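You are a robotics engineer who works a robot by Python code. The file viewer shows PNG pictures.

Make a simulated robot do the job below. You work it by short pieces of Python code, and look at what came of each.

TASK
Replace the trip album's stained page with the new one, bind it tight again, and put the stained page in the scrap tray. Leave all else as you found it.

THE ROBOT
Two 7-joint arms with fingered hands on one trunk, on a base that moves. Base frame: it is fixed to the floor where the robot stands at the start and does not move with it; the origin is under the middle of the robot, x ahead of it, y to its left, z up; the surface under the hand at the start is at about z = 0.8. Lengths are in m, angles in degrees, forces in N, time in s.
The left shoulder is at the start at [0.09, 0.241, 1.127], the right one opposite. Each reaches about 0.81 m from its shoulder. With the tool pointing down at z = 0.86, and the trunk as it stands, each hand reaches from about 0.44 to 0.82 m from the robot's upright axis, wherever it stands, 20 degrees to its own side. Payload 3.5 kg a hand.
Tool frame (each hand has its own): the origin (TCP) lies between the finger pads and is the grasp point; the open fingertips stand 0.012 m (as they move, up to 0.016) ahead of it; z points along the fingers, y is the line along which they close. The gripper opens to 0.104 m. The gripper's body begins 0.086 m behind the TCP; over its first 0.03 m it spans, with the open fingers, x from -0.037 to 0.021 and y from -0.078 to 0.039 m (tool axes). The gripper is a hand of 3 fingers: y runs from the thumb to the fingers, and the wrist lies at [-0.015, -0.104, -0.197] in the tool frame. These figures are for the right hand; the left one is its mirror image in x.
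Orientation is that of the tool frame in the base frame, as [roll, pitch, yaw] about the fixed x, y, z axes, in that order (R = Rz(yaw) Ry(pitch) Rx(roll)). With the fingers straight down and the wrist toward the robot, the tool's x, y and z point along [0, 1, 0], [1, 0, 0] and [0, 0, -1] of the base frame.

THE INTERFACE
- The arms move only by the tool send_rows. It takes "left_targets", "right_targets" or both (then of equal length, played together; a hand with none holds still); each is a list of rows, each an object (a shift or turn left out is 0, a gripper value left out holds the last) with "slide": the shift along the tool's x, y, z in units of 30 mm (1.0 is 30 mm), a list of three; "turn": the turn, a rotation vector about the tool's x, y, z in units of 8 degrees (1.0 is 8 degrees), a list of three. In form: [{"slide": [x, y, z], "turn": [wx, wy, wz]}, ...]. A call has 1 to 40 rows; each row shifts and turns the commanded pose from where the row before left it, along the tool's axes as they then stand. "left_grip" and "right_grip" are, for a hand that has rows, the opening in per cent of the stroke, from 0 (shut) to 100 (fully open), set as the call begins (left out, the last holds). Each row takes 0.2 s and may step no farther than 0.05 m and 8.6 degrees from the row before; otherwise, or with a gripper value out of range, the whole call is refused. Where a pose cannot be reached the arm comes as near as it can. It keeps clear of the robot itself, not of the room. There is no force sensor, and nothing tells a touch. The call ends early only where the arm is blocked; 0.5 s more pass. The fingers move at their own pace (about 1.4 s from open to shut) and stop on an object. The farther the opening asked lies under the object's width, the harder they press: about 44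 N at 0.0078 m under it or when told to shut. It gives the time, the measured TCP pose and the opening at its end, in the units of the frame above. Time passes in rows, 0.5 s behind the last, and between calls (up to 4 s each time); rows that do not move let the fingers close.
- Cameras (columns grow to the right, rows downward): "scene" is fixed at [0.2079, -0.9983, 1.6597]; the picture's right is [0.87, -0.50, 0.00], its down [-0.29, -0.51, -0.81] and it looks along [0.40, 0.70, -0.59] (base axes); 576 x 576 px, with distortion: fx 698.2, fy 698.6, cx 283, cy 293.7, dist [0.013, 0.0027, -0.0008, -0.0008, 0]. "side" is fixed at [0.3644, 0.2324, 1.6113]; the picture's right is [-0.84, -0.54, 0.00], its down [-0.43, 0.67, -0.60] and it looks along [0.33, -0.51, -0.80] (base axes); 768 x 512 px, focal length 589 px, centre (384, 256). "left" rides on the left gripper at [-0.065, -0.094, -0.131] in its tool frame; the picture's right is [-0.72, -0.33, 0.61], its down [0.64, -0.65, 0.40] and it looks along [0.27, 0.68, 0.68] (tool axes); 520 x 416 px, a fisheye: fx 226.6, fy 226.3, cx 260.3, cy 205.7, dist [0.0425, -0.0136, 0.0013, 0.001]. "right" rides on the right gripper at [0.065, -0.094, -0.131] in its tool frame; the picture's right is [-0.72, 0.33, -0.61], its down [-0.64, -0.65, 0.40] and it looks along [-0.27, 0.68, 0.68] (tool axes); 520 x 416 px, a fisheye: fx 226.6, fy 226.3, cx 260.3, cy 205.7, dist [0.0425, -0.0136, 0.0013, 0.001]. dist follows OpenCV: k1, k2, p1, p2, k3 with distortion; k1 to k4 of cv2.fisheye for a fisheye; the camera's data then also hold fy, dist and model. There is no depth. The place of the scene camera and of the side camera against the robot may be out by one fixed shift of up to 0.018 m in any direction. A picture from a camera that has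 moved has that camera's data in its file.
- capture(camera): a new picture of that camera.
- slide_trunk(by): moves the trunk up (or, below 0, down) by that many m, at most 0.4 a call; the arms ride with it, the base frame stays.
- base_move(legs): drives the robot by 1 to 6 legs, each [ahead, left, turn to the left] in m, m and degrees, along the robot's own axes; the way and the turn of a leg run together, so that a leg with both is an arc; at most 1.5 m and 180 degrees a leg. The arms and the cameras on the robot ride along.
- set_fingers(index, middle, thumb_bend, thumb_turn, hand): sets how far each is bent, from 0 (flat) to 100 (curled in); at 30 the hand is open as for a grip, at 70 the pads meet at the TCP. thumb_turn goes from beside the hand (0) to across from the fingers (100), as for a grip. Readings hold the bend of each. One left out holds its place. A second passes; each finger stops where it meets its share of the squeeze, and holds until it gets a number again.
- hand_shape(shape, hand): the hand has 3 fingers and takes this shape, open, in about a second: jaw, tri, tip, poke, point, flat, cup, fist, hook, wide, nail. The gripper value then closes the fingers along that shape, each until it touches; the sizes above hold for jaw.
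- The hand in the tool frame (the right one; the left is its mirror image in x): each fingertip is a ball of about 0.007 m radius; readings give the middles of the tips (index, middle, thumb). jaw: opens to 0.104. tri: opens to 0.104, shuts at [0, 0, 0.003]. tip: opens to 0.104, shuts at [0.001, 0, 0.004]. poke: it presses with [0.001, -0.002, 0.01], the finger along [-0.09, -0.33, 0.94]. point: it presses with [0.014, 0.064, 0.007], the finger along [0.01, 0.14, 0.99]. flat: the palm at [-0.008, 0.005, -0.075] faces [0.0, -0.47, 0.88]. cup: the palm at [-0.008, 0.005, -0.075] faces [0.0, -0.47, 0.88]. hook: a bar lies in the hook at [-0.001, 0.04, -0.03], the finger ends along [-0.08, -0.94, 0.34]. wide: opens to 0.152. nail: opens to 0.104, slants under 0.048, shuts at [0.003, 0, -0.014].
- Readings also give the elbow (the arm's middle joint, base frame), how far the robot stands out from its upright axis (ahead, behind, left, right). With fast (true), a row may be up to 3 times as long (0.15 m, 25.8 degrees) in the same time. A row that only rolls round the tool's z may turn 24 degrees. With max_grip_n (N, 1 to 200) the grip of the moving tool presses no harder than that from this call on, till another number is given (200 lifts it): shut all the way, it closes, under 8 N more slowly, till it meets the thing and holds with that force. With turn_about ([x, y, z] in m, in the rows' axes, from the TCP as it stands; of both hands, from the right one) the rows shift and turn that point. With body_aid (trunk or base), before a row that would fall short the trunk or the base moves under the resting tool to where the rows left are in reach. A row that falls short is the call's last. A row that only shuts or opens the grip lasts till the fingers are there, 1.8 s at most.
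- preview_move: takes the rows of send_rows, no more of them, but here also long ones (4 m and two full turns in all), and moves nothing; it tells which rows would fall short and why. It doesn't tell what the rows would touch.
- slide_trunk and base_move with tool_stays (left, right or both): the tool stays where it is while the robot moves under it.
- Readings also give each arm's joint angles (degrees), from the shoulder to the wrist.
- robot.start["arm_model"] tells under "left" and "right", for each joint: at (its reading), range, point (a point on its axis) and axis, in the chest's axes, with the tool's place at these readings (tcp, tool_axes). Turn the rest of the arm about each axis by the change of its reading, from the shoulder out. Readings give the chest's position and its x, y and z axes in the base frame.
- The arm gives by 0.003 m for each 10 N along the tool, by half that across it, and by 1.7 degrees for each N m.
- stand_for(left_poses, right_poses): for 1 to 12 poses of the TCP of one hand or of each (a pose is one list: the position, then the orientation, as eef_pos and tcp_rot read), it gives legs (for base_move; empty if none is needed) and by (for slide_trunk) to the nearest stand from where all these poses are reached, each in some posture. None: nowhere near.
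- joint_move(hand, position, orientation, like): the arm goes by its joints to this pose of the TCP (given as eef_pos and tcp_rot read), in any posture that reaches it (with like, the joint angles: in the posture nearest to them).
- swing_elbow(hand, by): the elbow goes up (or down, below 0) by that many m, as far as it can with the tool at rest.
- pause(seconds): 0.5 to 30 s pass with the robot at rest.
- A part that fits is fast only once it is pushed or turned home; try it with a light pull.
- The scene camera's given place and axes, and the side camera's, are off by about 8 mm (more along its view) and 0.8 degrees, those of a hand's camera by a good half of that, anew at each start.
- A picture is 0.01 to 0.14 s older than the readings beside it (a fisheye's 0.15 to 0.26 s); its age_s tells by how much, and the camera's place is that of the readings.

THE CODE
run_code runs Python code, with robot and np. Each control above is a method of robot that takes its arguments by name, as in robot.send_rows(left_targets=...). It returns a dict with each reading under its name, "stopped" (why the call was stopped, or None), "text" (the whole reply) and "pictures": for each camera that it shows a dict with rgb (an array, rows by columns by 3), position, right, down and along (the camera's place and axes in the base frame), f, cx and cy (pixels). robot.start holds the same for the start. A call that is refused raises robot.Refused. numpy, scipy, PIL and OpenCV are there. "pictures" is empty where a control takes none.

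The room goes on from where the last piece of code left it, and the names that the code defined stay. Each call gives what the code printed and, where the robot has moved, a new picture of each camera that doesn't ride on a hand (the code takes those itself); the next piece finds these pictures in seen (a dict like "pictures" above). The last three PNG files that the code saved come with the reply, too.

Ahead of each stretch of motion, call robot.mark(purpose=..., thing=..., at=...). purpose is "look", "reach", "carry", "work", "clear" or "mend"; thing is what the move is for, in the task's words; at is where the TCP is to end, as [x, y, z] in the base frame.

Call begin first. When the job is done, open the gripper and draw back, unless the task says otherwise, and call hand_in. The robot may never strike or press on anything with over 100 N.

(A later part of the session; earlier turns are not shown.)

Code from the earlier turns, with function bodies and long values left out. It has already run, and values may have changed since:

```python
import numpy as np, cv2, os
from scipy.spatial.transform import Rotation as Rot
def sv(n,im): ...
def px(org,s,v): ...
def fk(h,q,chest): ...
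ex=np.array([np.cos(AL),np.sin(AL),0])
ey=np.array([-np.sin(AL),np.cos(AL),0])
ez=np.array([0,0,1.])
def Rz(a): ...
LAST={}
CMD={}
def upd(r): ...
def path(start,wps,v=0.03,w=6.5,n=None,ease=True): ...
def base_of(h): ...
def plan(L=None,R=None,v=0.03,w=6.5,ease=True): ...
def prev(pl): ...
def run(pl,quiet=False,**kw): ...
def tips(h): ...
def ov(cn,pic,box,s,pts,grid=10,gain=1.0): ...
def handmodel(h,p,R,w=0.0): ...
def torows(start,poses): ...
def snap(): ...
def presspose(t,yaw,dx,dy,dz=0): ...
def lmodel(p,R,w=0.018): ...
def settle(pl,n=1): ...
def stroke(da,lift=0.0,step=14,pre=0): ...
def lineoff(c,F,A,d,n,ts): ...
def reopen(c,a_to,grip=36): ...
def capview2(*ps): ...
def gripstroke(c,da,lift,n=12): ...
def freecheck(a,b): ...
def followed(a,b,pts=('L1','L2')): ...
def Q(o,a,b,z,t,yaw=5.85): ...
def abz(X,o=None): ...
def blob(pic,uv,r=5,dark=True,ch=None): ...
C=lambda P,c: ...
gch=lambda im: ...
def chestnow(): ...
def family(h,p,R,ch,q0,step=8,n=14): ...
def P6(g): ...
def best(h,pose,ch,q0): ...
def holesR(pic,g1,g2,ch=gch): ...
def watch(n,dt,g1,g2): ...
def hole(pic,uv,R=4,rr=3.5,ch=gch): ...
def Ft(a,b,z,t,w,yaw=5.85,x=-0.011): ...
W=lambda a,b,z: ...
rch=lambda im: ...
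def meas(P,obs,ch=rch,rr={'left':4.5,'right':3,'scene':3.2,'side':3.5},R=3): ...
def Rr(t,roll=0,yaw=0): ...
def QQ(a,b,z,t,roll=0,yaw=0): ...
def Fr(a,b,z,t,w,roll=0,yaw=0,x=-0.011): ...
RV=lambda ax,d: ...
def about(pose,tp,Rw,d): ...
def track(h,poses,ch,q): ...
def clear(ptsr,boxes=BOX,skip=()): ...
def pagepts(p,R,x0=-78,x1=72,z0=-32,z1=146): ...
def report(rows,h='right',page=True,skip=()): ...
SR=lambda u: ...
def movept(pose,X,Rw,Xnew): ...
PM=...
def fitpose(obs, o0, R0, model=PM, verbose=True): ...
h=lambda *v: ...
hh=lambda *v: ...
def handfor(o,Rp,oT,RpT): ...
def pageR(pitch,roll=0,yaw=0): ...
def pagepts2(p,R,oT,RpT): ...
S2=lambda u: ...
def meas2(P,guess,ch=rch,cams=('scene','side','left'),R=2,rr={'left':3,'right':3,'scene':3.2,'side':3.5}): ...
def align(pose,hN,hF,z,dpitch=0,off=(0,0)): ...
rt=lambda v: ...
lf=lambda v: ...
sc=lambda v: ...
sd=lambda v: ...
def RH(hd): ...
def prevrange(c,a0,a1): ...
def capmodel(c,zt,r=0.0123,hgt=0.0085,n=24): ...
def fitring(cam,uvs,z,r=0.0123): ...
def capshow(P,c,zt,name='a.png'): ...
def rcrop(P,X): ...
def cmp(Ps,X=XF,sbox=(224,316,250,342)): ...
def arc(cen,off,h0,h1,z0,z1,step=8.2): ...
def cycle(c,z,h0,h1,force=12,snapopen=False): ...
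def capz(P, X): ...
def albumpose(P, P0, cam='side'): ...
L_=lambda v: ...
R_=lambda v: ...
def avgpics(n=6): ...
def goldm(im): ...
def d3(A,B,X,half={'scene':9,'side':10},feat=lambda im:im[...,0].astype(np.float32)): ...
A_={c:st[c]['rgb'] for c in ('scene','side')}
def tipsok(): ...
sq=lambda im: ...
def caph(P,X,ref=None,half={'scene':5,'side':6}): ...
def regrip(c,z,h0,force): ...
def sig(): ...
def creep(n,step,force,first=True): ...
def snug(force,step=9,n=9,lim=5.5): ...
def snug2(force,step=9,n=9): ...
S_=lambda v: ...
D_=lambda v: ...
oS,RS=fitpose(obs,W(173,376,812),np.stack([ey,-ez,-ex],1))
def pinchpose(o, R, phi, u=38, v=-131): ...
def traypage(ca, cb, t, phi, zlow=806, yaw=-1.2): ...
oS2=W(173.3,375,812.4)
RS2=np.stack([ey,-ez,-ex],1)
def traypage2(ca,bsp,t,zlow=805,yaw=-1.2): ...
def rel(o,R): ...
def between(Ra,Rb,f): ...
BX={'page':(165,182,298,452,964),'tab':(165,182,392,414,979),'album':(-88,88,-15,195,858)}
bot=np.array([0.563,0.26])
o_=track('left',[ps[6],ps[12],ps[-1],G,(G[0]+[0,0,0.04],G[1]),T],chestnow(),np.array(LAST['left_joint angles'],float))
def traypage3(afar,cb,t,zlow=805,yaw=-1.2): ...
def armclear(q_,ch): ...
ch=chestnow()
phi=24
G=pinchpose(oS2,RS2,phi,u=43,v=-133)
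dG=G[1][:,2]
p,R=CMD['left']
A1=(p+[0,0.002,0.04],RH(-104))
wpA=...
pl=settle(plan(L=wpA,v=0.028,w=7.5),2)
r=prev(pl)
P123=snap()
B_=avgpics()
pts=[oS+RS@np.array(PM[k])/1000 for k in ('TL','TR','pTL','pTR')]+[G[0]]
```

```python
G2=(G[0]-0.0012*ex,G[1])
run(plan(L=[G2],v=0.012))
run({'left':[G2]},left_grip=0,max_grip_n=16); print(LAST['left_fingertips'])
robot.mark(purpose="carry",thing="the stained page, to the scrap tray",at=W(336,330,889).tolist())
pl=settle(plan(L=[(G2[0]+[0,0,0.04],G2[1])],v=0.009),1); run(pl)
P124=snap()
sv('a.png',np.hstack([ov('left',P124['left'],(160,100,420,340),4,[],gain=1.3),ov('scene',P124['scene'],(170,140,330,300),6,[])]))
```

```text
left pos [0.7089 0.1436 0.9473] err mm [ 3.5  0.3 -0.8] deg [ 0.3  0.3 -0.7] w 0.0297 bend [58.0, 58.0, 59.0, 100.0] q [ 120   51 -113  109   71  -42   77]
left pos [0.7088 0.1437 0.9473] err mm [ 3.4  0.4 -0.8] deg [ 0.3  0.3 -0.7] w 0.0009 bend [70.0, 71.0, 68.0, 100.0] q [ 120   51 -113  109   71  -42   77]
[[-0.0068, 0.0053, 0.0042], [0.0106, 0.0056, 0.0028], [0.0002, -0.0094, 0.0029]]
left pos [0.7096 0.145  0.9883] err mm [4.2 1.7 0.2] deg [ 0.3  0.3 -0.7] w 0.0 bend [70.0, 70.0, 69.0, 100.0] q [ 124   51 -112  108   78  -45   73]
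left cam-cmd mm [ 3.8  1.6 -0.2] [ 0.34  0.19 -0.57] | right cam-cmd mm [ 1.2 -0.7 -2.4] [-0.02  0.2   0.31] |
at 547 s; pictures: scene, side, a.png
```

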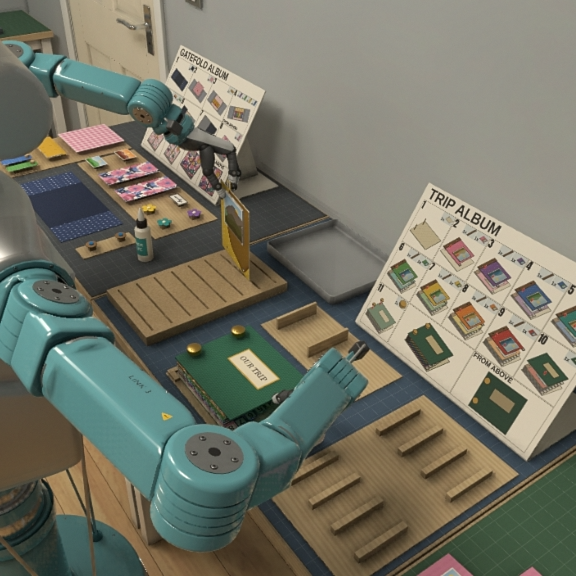

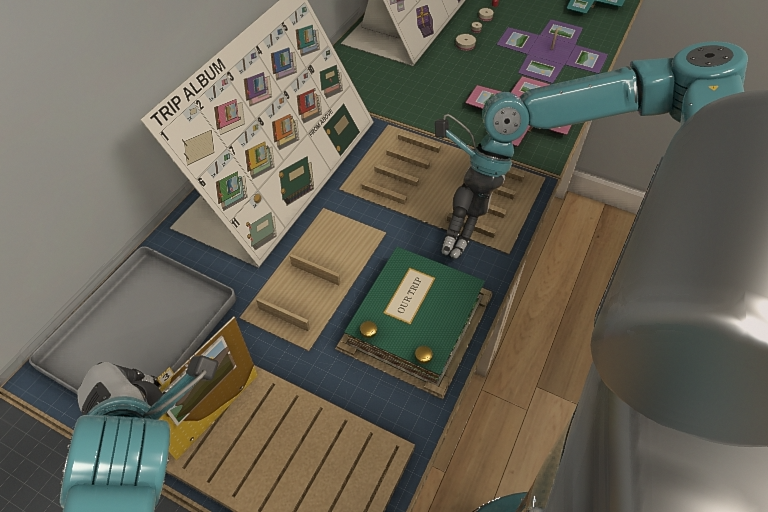

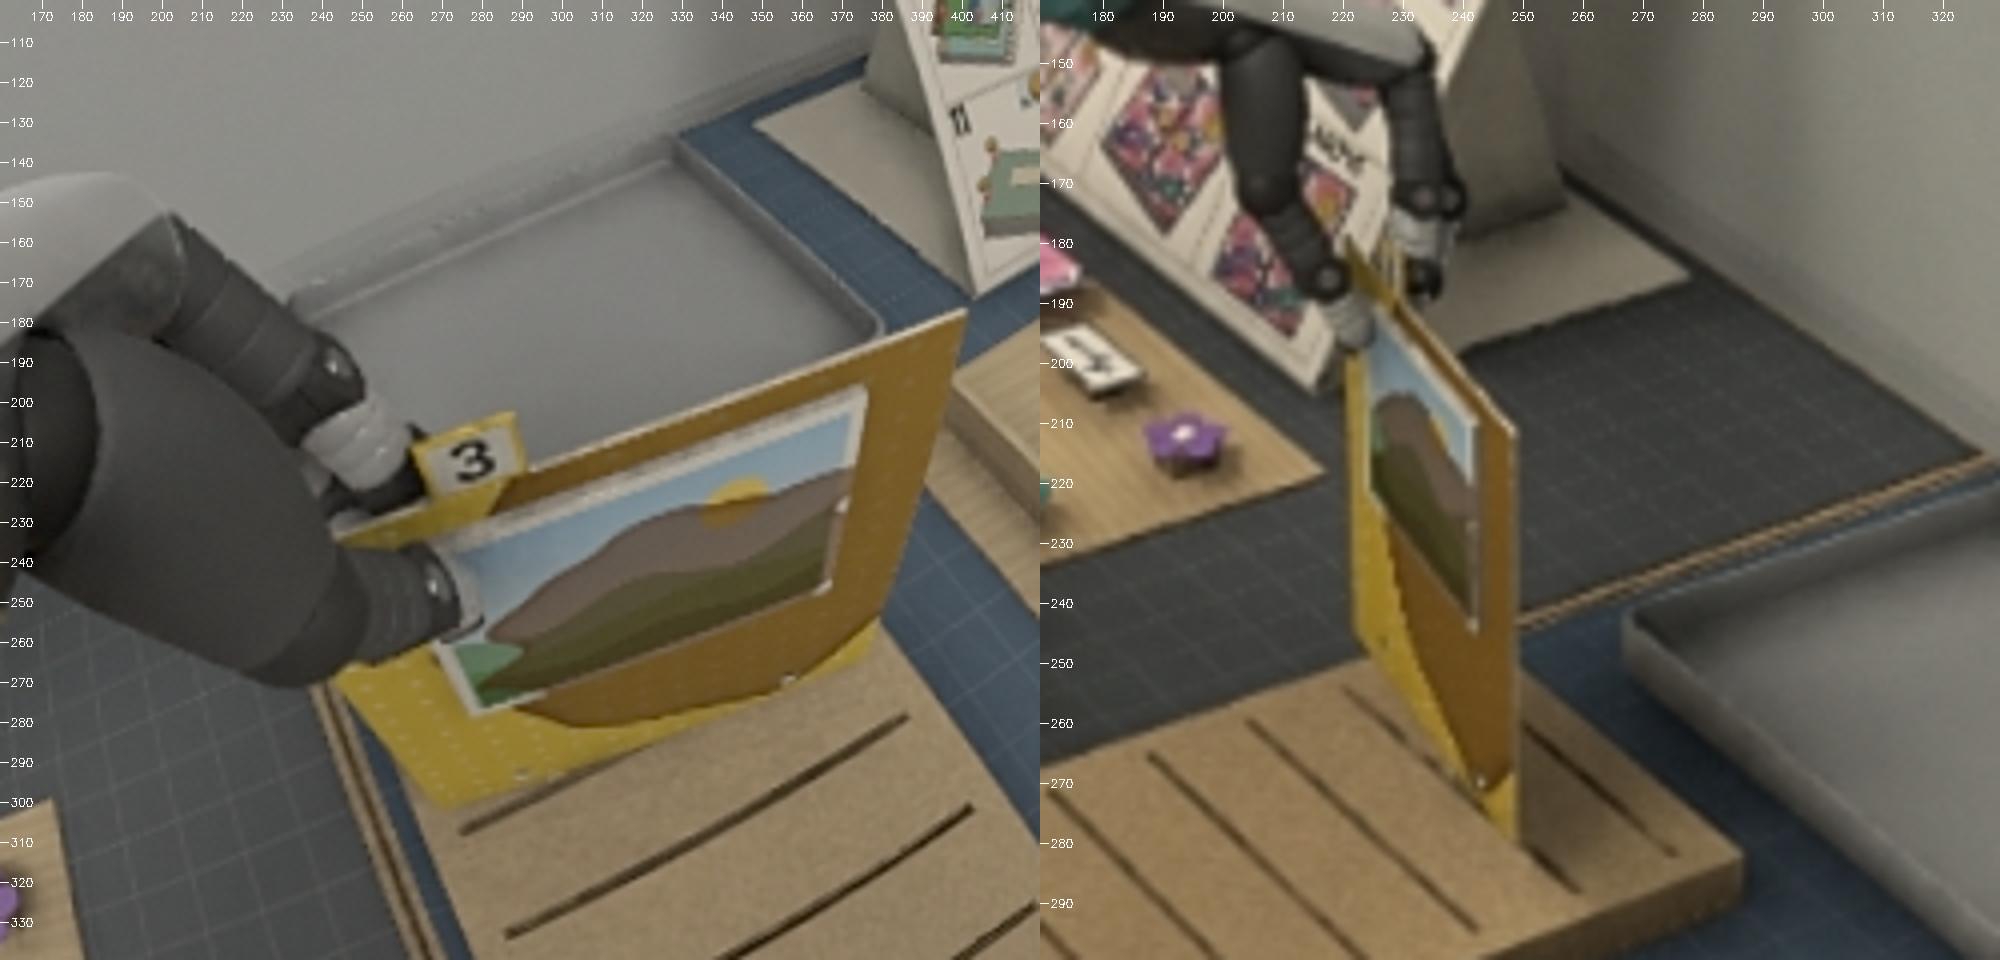

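```python
cs,cd,cl=C(P124,'scene'),C(P124,'side'),C(P124,'left')
L_=lambda v:px((160,100),4,v); S_=lambda v:px((170,140),6,(v[0]-1040,v[1]))
obs=[(cl,'TR',L_((967,311))),(cl,'BL',L_((443,810))),(cl,'BR',L_((866,659))),(cl,'hF',L_((521,777))),(cl,'hN',L_((789,682))),(cl,'pBL',L_((474,716))),(cl,'pBR',L_((831,588))),
     (cs,'TR',S_((1516,431))),(cs,'BR',S_((1518,849))),(cs,'TL',S_((1347,236))),(cs,'BL',S_((1354,630))),(cs,'hN',S_((1481,782))),(cd,'TR',np.array([233.5,317.5]))]
oH,RHp=fitpose(obs,oS2+[0,0,0.04],RS2)
corn=lambda o,R:np.array([o+R@np.array(PM[k])/1000 for k in ('TL','TR','BL','BR')])
print(abz(corn(oH,RHp)))
p,R=CMD['left']; Rrel=RHp.T@R; prel=RHp.T@(p-oH); print(prel,Rrel.round(2))
hand_of=lambda o,R:(o+R@prel,R@Rrel)
page_of=lambda g:(g[0]-(g[1]@Rrel.T)@prel,g[1]@Rrel.T)
o1,R1=traypage2(378,210,32); T=hand_of(o1,R1); print(abz(T[0]))
k=max(family('left',*T,chestnow(),o_[5][0],step=15,n=5),key=lambda x:x[1]); print(np.round(k[0]),k[1],armclear(k[0],chestnow()))
Tup=(T[0]+[0,0,0.016],T[1])
wpB=[(W(222,408,992),between(R,T[1],0.3)),(W(290,366,965),between(R,T[1],0.72)),(T[0]+[0,0,0.042],between(R,T[1],0.97)),Tup]
pl=plan(L=wpB,v=0.02,w=6); r=prev(pl)
for g_ in pl['left'][::2]:
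    c_=abz(corn(*page_of(g_))); print(abz(g_[0])[0].round(),'low',c_[np.argmin(c_[:,2])].round(),'amax',c_[:,0].max().round(),'bmin',c_[:,1].min().round())
```

```text
[('TR', [-0.2, 0.2]), ('BL', [0.3, 0.0]), ('BR', [-0.8, 0.6]), ('hF', [0.9, -0.8]), ('hN', [-0.5, -0.4]), ('pBL', [-2.9, -0.5]), ('pBR', [1.1, -2.0]), ('TR', [-0.6, 0.5]), ('BR', [-0.8, 1.1]), ('TL', [-1.9, -0.4]), ('BL', [-1.1, 1.4]), ('hN', [-0.5, 0.0]), ('TR', [-0.1, -0.4])]
[[ 179.9  451.3 1002.6]
 [ 157.   303.1 1002. ]
 [ 177.   452.4  840.1]
 [ 154.1  304.2  839.5]]
[ 0.0418 -0.1366  0.004 ] [[ 0.9   0.15 -0.41]
 [ 0.41 -0.02  0.91]
 [ 0.13 -0.99 -0.08]]
[[338.8 334.3 886.9]]
[ 90.  -2. -44.  21.  54. -77. 128.] 18.94865689692929 0.10092471844253799
22 rows: left hand would fall short: row 20 (row 20: the arm is stretched; short by 0.005 m and 2.0 degrees; the last pose is in reach with the trunk moved by -0.15 m; with body_aid the robot looks for a place from which the rows are in reach)
left fingertips at the last pose, as now bent (base frame): [[0.892, 0.079, 0.898], [0.874, 0.072, 0.894], [0.886, 0.068, 0.908]]
[175. 419. 989.] low [177. 449. 840.] amax 184.0 bmin 300.0
[193. 416. 991.] low [178. 434. 841.] amax 204.0 bmin 285.0
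[210. 411. 992.] low [180. 416. 843.] amax 241.0 bmin 271.0
[227. 406. 992.] low [185. 394. 846.] amax 277.0 bmin 258.0
[243. 399. 988.] low [192. 369. 848.] amax 311.0 bmin 246.0
[258. 388. 982.] low [202. 340. 849.] amax 343.0 bmin 234.0
[275. 376. 973.] low [216. 310. 850.] amax 372.0 bmin 223.0
[292. 365. 964.] low [235. 281. 851.] amax 399.0 bmin 215.0
[316. 349. 953.] low [264. 249. 851.] amax 430.0 bmin 206.0
[336. 336. 937.] low [293. 222. 847.] amax 454.0 bmin 202.0
[339. 334. 911.] low [302. 212. 828.] amax 456.0 bmin 207.0
at 547 s; pictures: scene, side
```

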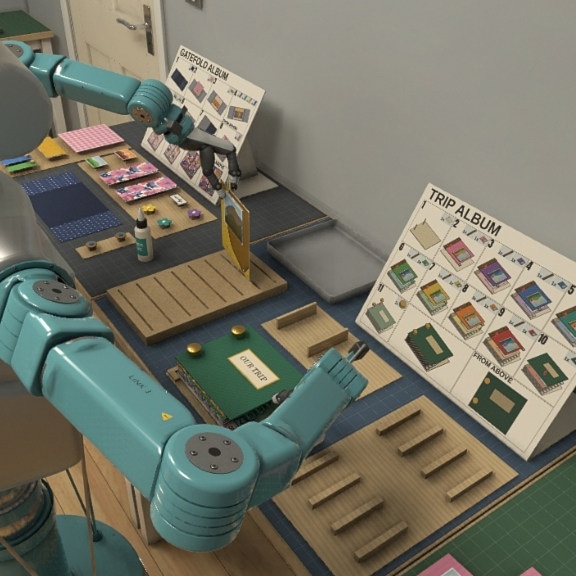

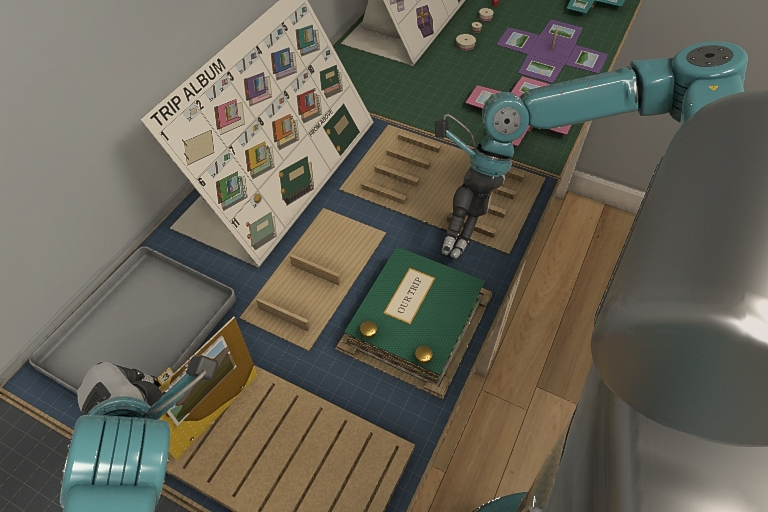

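```python
def mk(ca,bs,t_,yaw):
    o1,R1=traypage2(ca,bs,t_,yaw=yaw); T=hand_of(o1,R1)
    Tup=(T[0]+[0,0,0.016],T[1])
    wpB=[(W(220,410,992),between(R,T[1],0.3)),(W(282,372,962),between(R,T[1],0.72)),(T[0]+[0,0,0.036]-0.003*ex,between(R,T[1],0.98)),Tup]
    return o1,R1,T,plan(L=wpB,v=0.02,w=6)
for a_ in ((375,214,32,1),(376,216,31,2.5),(377,218,30,3.5)):
    o1,R1,T,pl=mk(*a_); r=robot.preview_move(left_targets=torows(base_of('left'),pl['left']+[(T[0]-[0,0,0.004],T[1])]))
    Rf=Rz(a_[3])@np.stack([-ex,-ey,ez],1); of=W(a_[0],a_[1],805)-Rf@np.array([0,0.0115,0])
    k=max(family('left',*T,chestnow(),o_[5][0],step=15,n=5),key=lambda x:x[1])
    print(a_,r['text'][:150].split('\n')[0],abz(corn(of,Rf))[:,:2].round().tolist(),np.round(k[0]),round(armclear(k[0],chestnow())*1000))
```

```text
(375, 214, 32, 1) every row is in reach [[297.0, 375.0], [447.0, 378.0], [300.0, 213.0], [450.0, 215.0]] [ 98.   6. -90.  31.  96. -67. 138.] 105
(376, 216, 31, 2.5) every row is in reach [[294.0, 375.0], [444.0, 382.0], [301.0, 213.0], [451.0, 219.0]] [ 103.    8. -110.   36.  116.  -60.  140.] 118
(377, 218, 30, 3.5) every row is in reach [[292.0, 376.0], [442.0, 385.0], [302.0, 213.0], [452.0, 223.0]] [ 103.   10. -110.   39.  115.  -59.  142.] 115
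at 547 s; pictures: scene, side
```

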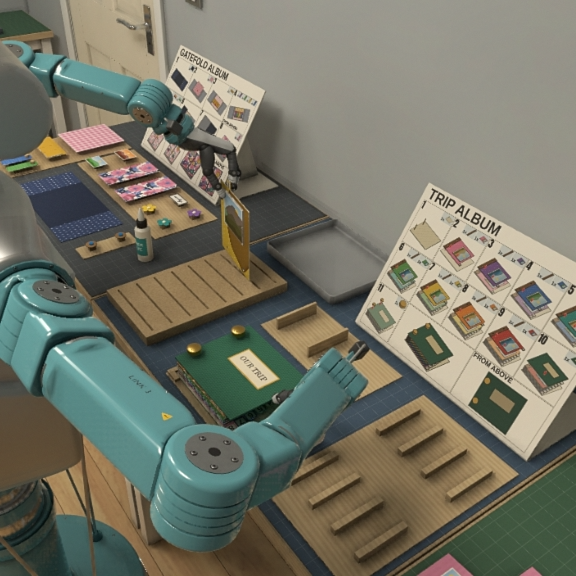

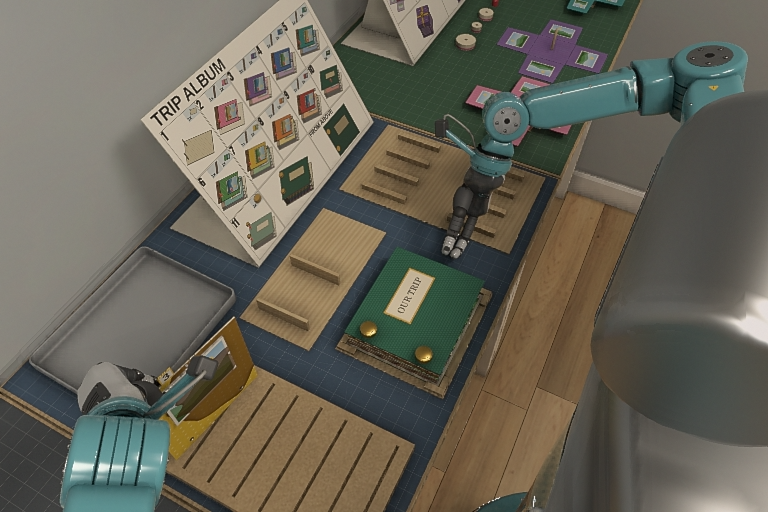

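```python
for a_ in ((379,214,31,1.8),(375,214,32,1)):
    o1,R1,T,pl=mk(*a_); r=robot.preview_move(left_targets=torows(base_of('left'),pl['left']+[(T[0]-[0,0,0.004],T[1])]))
    if 'every row' in r['text']: break
print(a_); assert 'every row' in r['text']
run(settle(pl,1)); print(LAST['left_elbow'],LAST['left_fingertips'])
P125=snap()
pts=list(corn(*page_of(CMD['left'])))
sv('a.png',np.hstack([ov('left',P125['left'],(120,110,360,350),4,pts,gain=1.3),ov('scene',P125['scene'],(230,160,390,320),6,pts)]))
sv('b.png',ov('side',P125['side'],(20,230,260,440),4,pts))
```

```text
(379, 214, 31, 1.8)
left pos [0.8794 0.0776 0.9003] err mm [ 3.8 -1.  -0.4] deg [ 0.3  0.1 -0.2] w 0.0 bend [69.0, 70.0, 69.0, 100.0] q [ 102    4 -103   28  112  -65  136]
[0.5175, 0.2027, 1.1163] [[-0.0051, 0.0055, 0.0048], [0.0116, 0.0063, 0.003], [0.0006, -0.0071, 0.0023]]
left cam-cmd mm [ 2.4 -0.3 -0.2] [ 0.23  0.04 -0.27] | right cam-cmd mm [ 1.3 -0.6 -2.5] [-0.02  0.21  0.32] |
at 552 s; pictures: scene, side, a.png, b.png
```

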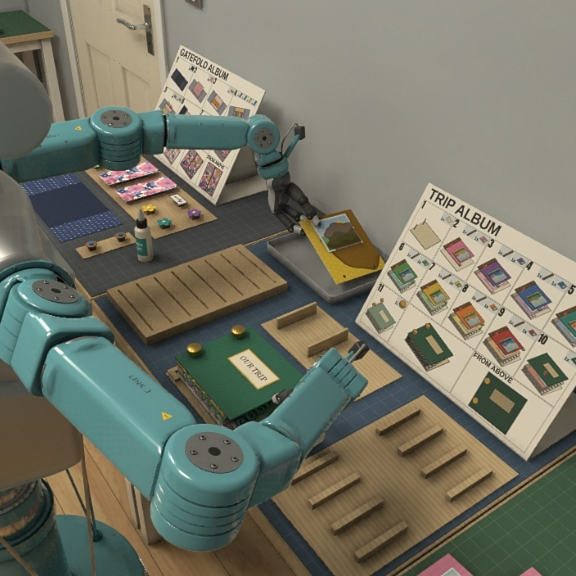

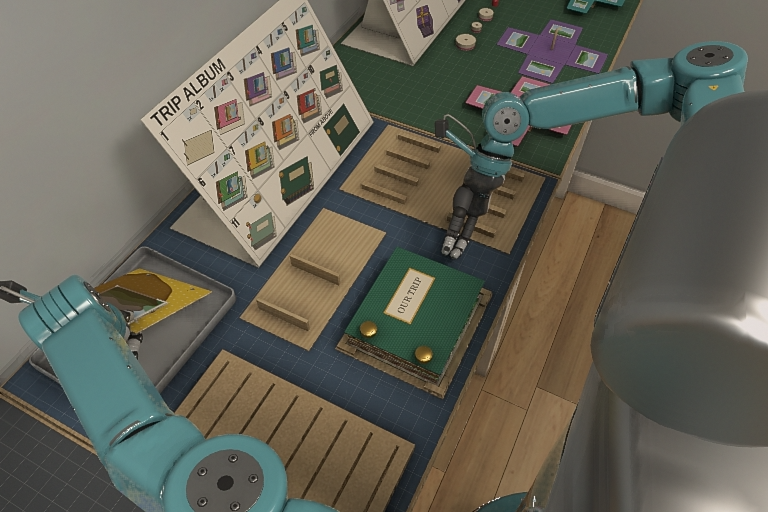

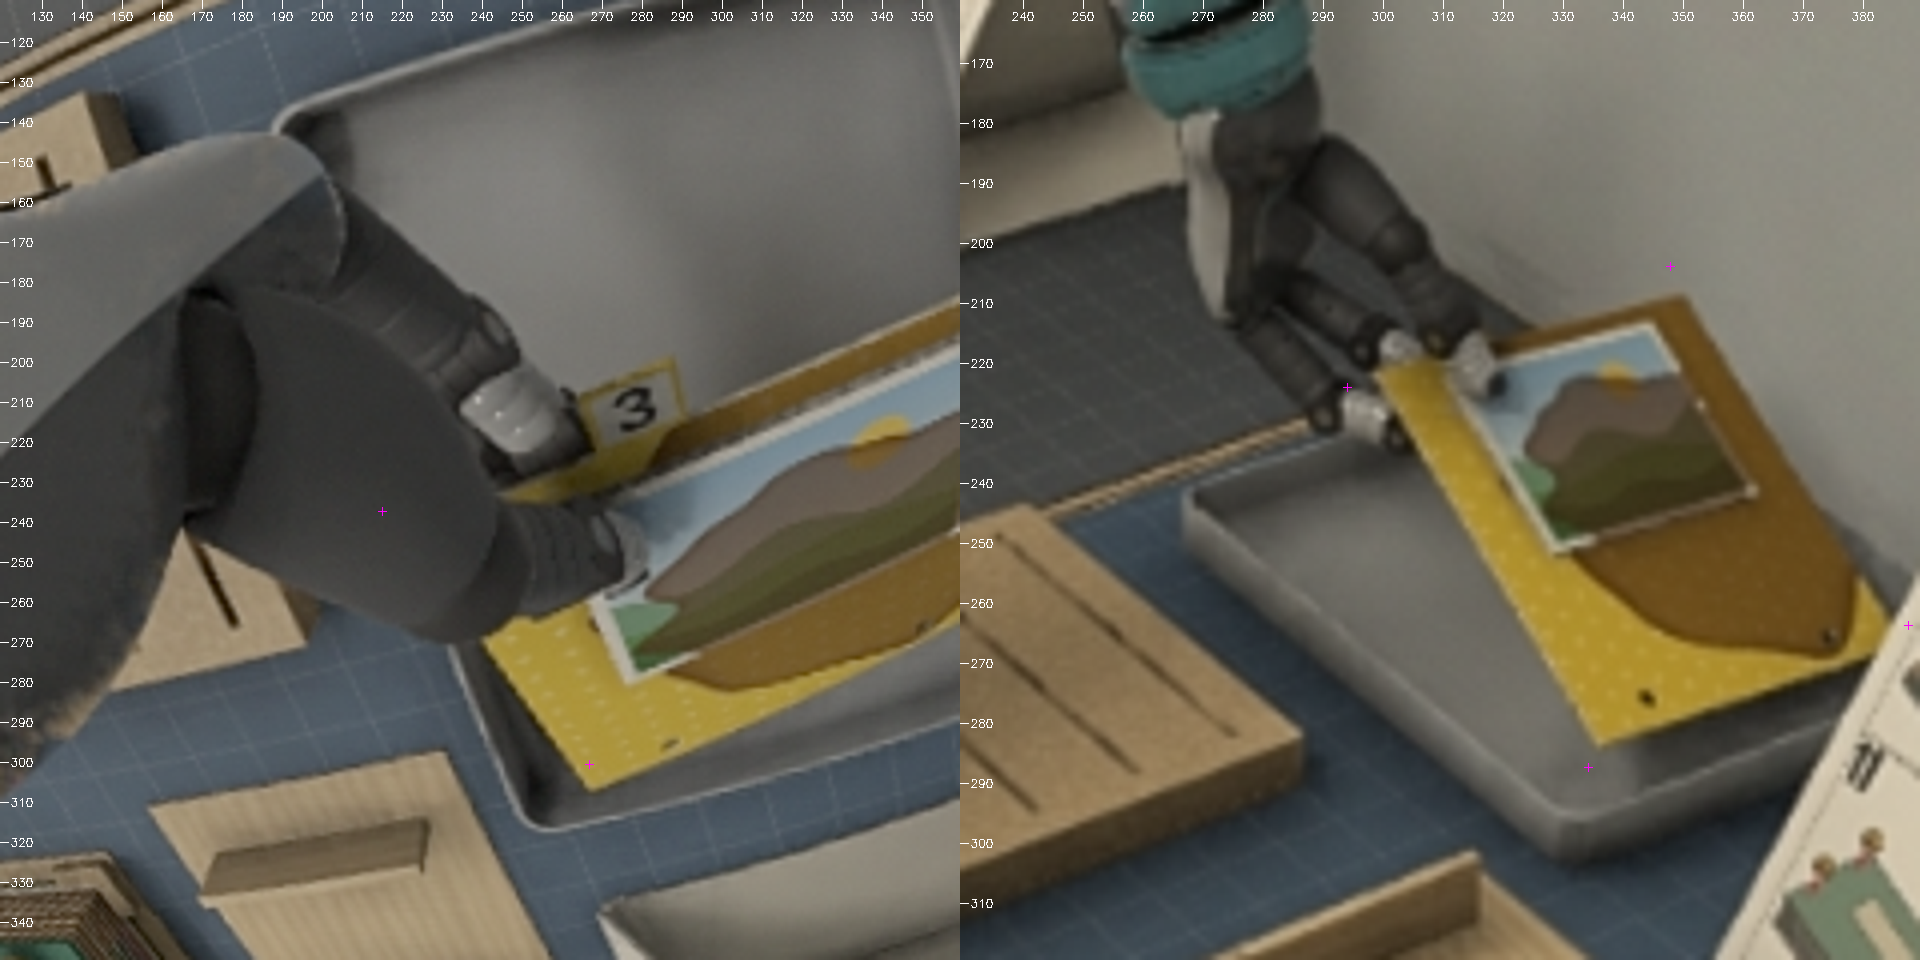

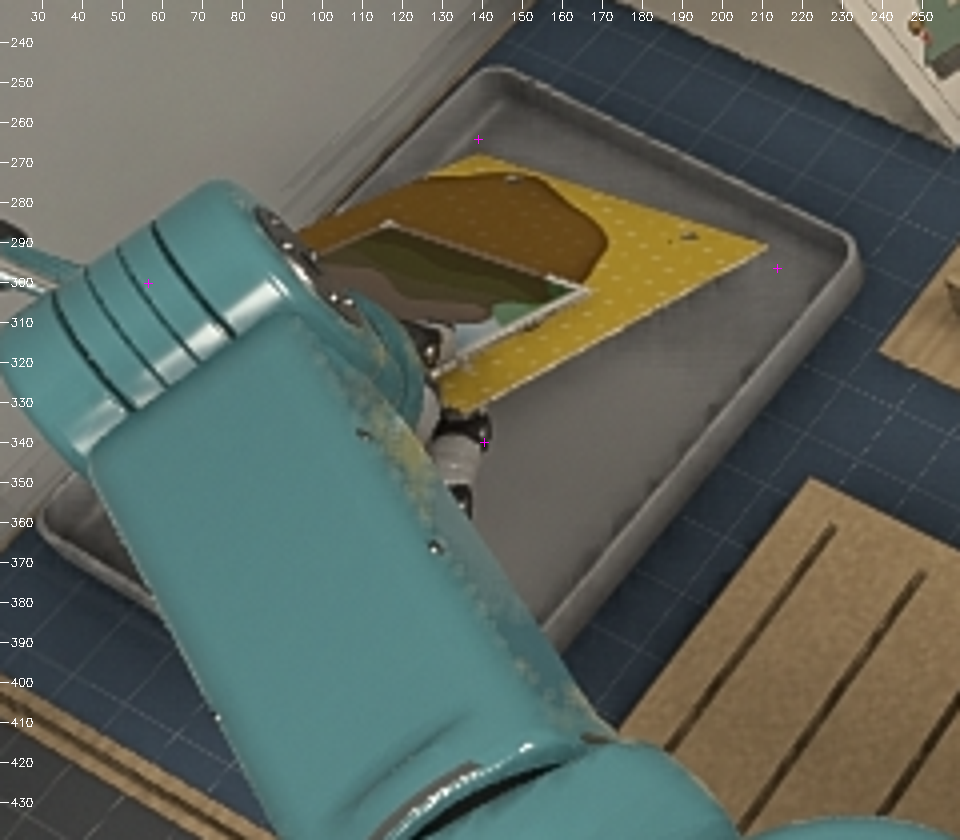

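```python
cs,cd,cl=C(P125,'scene'),C(P125,'side'),C(P125,'left')
L_=lambda v:px((120,110),4,v); S_=lambda v:px((230,160),6,(v[0]-960,v[1])); D_=lambda v:px((20,230),4,v)
obs=[(cl,'BL',L_((592,792))),(cl,'hF',L_((670,744))),(cl,'hN',L_((923,627))),(cs,'TL',S_((1371,369))),(cs,'TR',S_((1684,294))),(cs,'BL',S_((1599,746))),(cs,'hF',S_((1647,698))),(cs,'hN',S_((1829,637))),
     (cd,'BL',D_((769,245))),(cd,'BR',D_((478,154))),(cd,'hF',D_((689,235))),(cd,'hN',D_((514,178)))]
oH,RHp=fitpose(obs,*page_of(CMD['left'])); print(abz(corn(oH,RHp)))
print('pitch',np.degrees(np.arcsin(-RHp[2,1])),'roll',np.degrees(np.arcsin(RHp[2,0])))
print('tips in page frame',((tips('left')-oH)@RHp*1000).round(1))
```

```text
[('BL', [1.7, -0.3]), ('hF', [2.4, 0.0]), ('hN', [1.5, 0.3]), ('TL', [-0.6, -0.7]), ('TR', [-1.2, -0.4]), ('BL', [-0.1, -0.6]), ('hF', [-0.2, -0.5]), ('hN', [0.1, 0.1]), ('BL', [0.5, 0.5]), ('BR', [1.6, -0.0]), ('hF', [0.6, 0.7]), ('hN', [1.1, 0.8])]
[[309.1 351.9 910.4]
 [457.5 359.7 889.7]
 [305.8 209.3 832.5]
 [454.1 217.1 811.8]]
pitch 28.63669374977275 roll 7.924862133753213
tips in page frame [[  40.3 -131.3   -2.9]
 [  56.  -125.3   -3.7]
 [  46.2 -130.2    9.8]]
at 552 s; pictures: none, as the robot has not moved
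```

```python
p,R=CMD['left']
T2=(p+[0,0,-0.021]-0.002*ey,RV(ey,-4)@R)
pl=plan(L=[T2],v=0.006); r=prev(pl); assert 'every row' in r['text']
run(pl)
Wd=[(T2[0]+0.003*ez,T2[1]),(T2[0]+0.016*ey+0.020*ez-0.003*ex,T2[1]),(T2[0]+0.048*ey+0.036*ez-0.010*ex,T2[1]),(T2[0]+0.066*ey+0.046*ez-0.016*ex,T2[1])]
pl=settle({'left':[T2]+plan(L=Wd,v=0.013)['left']},2); r=prev(pl); assert 'every row' in r['text']
robot.mark(purpose="clear",thing="the stained page, left in the scrap tray",at=Wd[-1][0].tolist())
run(pl,left_grip=16)
P126=snap()
sv('a.png',np.hstack([ov('left',P126['left'],(180,100,420,340),4,[],gain=1.3),ov('scene',P126['scene'],(230,160,390,320),6,[])]))
```

```text
4 rows: every row is in reach
left fingertips at the last pose, as now bent (base frame): [[0.884, 0.078, 0.873], [0.87, 0.071, 0.87], [0.881, 0.07, 0.884]]
left pos [0.8793 0.0758 0.8788] err mm [ 3.5 -0.8 -0.9] deg [-0.   0.3 -0.3] w 0.0 bend [69.0, 70.0, 69.0, 100.0] q [ 101    9 -105   38  108  -57  141]
11 rows: every row is in reach
left fingertips at the last pose, as now bent (base frame): [[0.862, 0.142, 0.919], [0.848, 0.135, 0.917], [0.859, 0.134, 0.93]]
left pos [0.8555 0.1408 0.9253] err mm [ 2.3  0.1 -0.4] deg [-0.   0.3 -0.2] w 0.0187 bend [64.0, 64.0, 62.0, 100.0] q [ 108   23 -106   54  108  -59  143]
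left cam-cmd mm [ 4.   0.1 -0.2] [-0.05  0.36 -0.38] | right cam-cmd mm [ 1.2 -0.7 -2.4] [-0.02  0.2   0.32] |
at 557 s; pictures: scene, side, a.png
```

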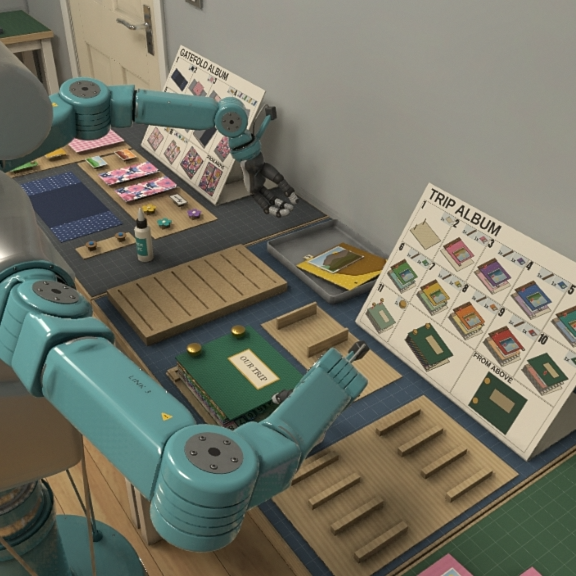

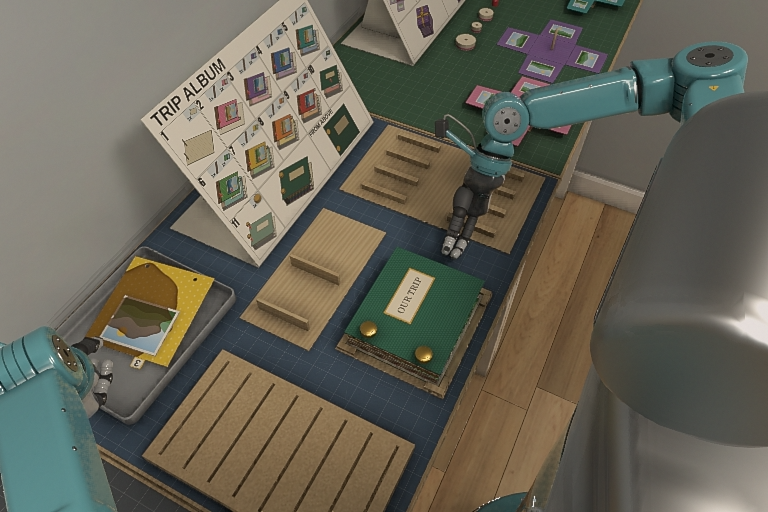

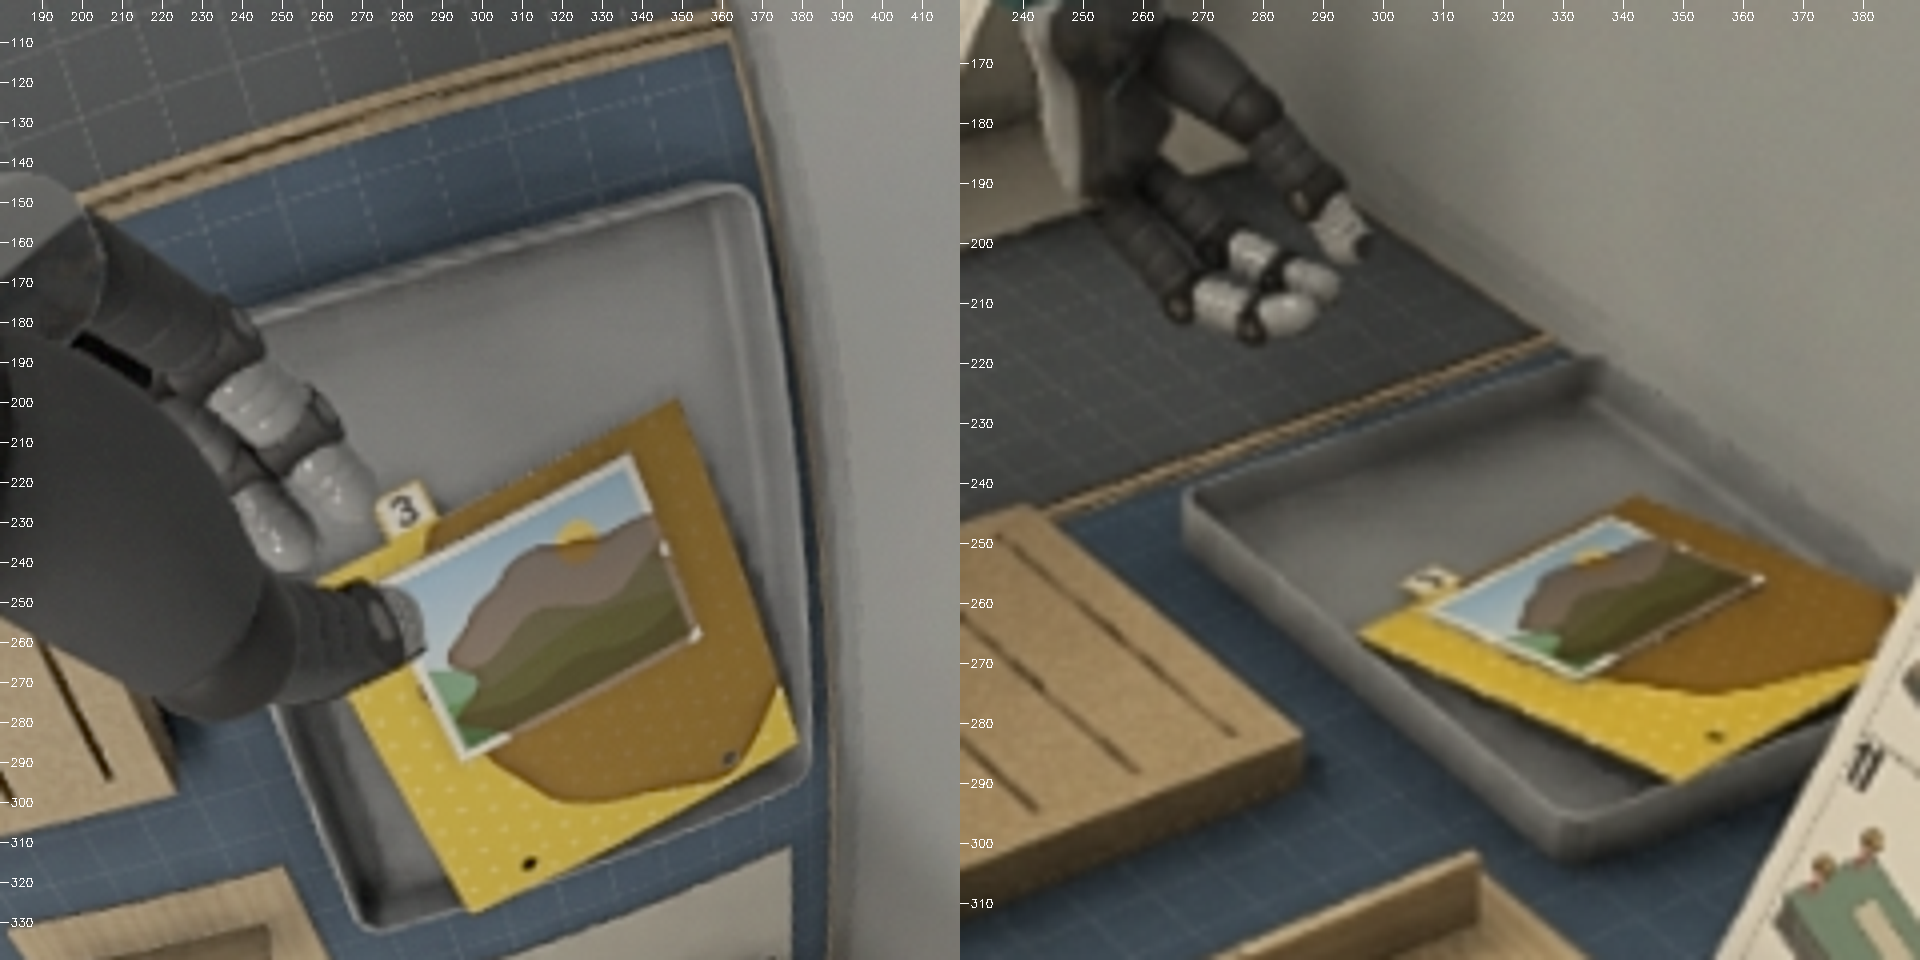

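```python
P127=snap()
sv('a.png',np.hstack([ov('left',P127['left'],(180,100,420,340),4,[],gain=1.3),ov('scene',P127['scene'],(250,190,410,350),6,[])]))
sv('b.png',ov('side',P127['side'],(20,230,260,440),4,[]))
```

```text
left cam-cmd mm [ 4.   0.1 -0.2] [-0.05  0.36 -0.38] | right cam-cmd mm [ 1.2 -0.7 -2.4] [-0.02  0.2   0.32] |
at 557 s; pictures: a.png, b.png
```

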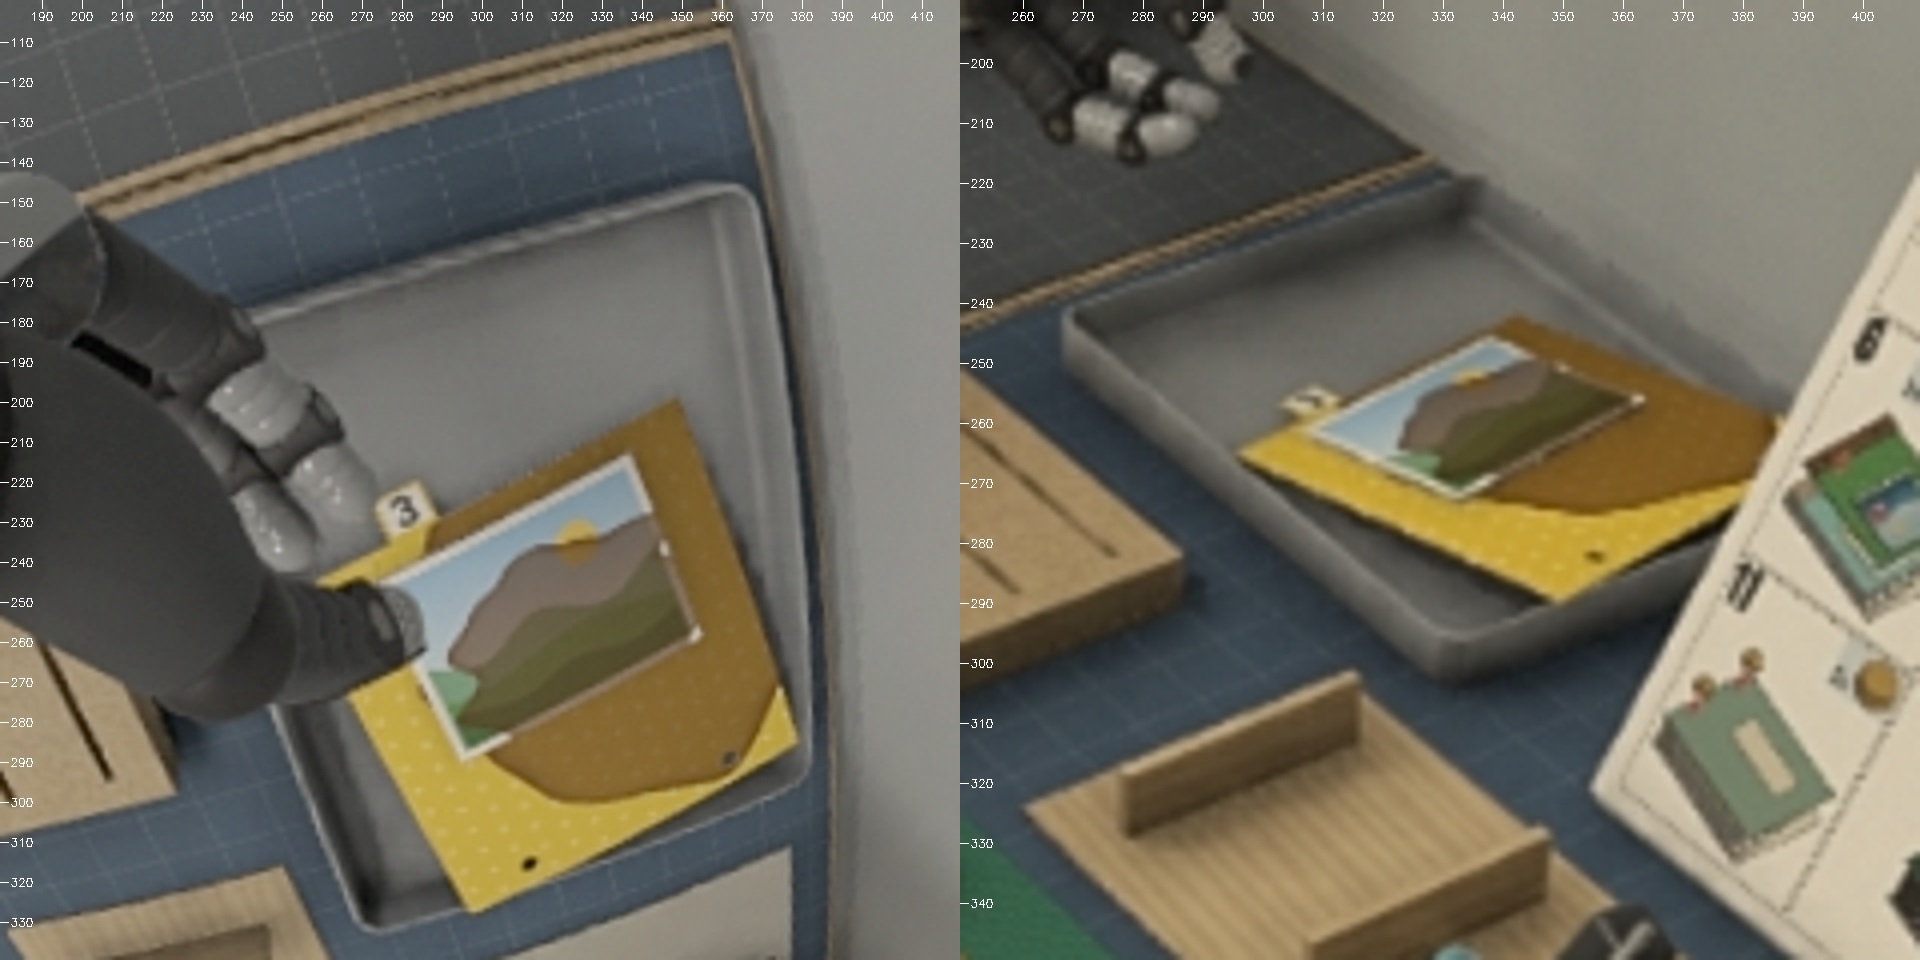

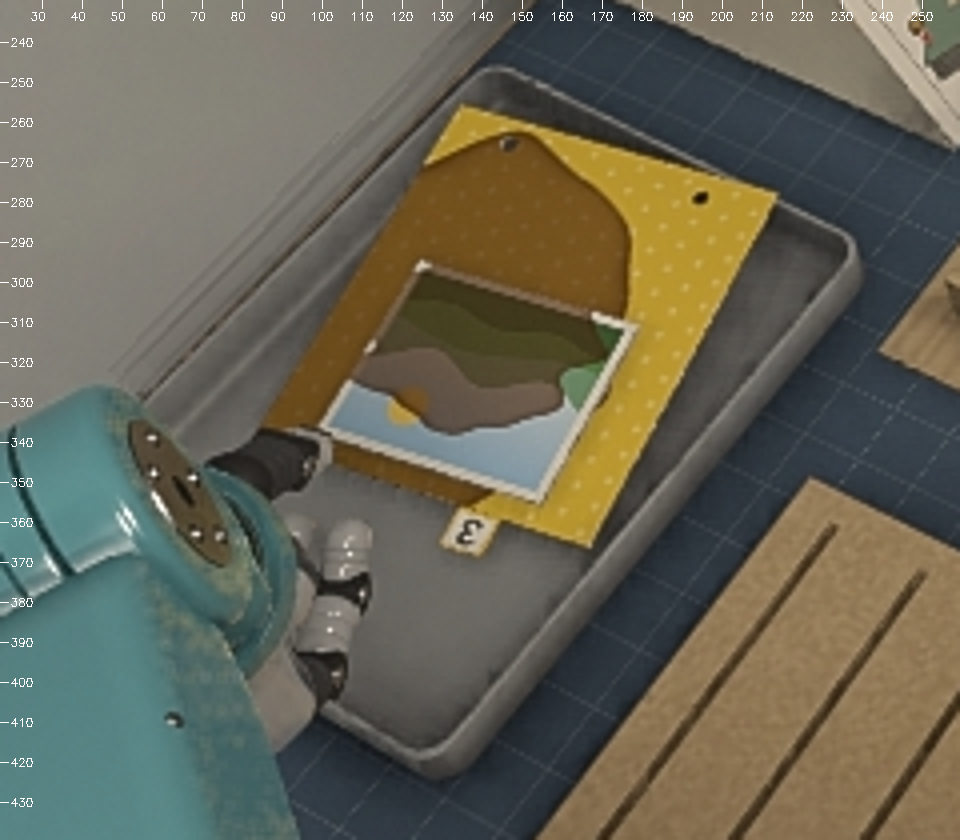

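```python
cs,cd,cl=C(P127,'scene'),C(P127,'side'),C(P127,'left')
L_=lambda v:px((180,100),4,v); S_=lambda v:px((250,190),6,(v[0]-960,v[1])); D_=lambda v:px((20,230),4,v)
obs=[(cl,'BL',L_((475,914))),(cl,'BR',L_((799,741))),(cl,'TR',L_((679,398))),(cl,'hF',L_((529,863))),(cl,'hN',L_((729,758))),
     (cs,'TL',S_((1236,454))),(cs,'TR',S_((1519,314))),(cs,'BL',S_((1559,605))),(cs,'hF',S_((1594,556))),
     (cd,'BL',D_((779,195))),(cd,'BR',D_((462,105))),(cd,'TL',D_((591,549))),(cd,'hF',D_((700,198))),(cd,'hN',D_((510,144)))]
Rf=Rz(8)@np.stack([-ex,-ey,ez],1)
oH,RHp=fitpose(obs,W(390,205,822),Rf); print(abz(corn(oH,RHp)))
Xp=oH+RHp@np.array([0.022,-0.122,0.003]); print('press',abz(Xp))
def lowest(Rt,w=0):
    pts,rs=handmodel('left',np.zeros(3),Rt,w); z=pts[:,2]-rs; i=np.argmin(z); return pts[i]-[0,0,rs[i]],Rt.T@pts[i],np.sort(z)[:8].round(4)
ch=chestnow(); q=np.array(LAST['left_joint angles'],float)
for f in (0,0.2,0.35,0.5):
    Rt=between(G[1],T2[1],f); lo,tl,zs=lowest(Rt); Pp=(Xp-lo,Rt)
    ps=path(base_of('left'),[(Pp[0]+[0,0,0.04],Rt),Pp,(Pp[0]+0.035*ey-0.005*ez,Rt)],0.04,15,ease=False)
    r=robot.preview_move(left_targets=torows(base_of('left'),ps)); k=max(family('left',*Pp,ch,q,step=15,n=5),key=lambda x:x[1])
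    print(f,'tool down',(Rt.T@-ez).round(2),'low pt',tl.round(3),r['text'].split('\n')[0][:110],np.round(k[0]),round(armclear(k[0],ch)*1000),'turn',round(np.degrees(Rot.from_matrix(Rt@base_of('left')[1].T).magnitude())))
```

```text
[('BL', [0.2, -0.2]), ('BR', [-0.2, 0.6]), ('TR', [-0.6, -1.5]), ('hF', [1.0, 0.0]), ('hN', [0.4, 0.3]), ('TL', [-0.3, -0.2]), ('TR', [-0.9, -0.4]), ('BL', [1.2, -0.3]), ('hF', [0.9, 0.4]), ('BL', [0.4, -0.3]), ('BR', [0.6, -0.2]), ('TL', [-1.2, 1.4]), ('hF', [0.7, 0.2]), ('hN', [0.5, 0.1])]
[[298.9 342.3 805.7]
 [447.2 364.5 803.2]
 [323.1 182.7 824.3]
 [471.5 204.9 821.8]]
press [[355.6 322.  811.1]]
0 tool down [0.41 0.   0.91] low pt [0.011 0.007 0.004] every row is in reach [ 83.   0. -56.  25.  60. -44.  25.] 58 turn 110
0.2 tool down [0.52 0.18 0.84] low pt [0.011 0.007 0.004] left hand would fall short: row 7 (row 7: the arm is stretched; short by 0.008 m and 0.0 degrees; another post [ 84.  -4. -46.  18.  50. -47.  44.] 76 turn 88
0.35 tool down [0.55 0.33 0.77] low pt [0.011 0.007 0.004] left hand would fall short: row 6 (row 6: the arm is stretched; short by 0.029 m and 0.0 degrees; the last pos [ 85.  -5. -45.  15.  47. -50.  60.] 84 turn 72
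0.5 tool down [0.53 0.49 0.69] low pt [0.011 0.007 0.004] left hand would fall short: row 4, 5, 6 (row 4: the arm is stretched; short by 0.011 m and 7.0 degrees; the la [ 85.  -4. -47.  17.  48. -54.  78.] 81 turn 55
at 557 s; pictures: scene, side
```

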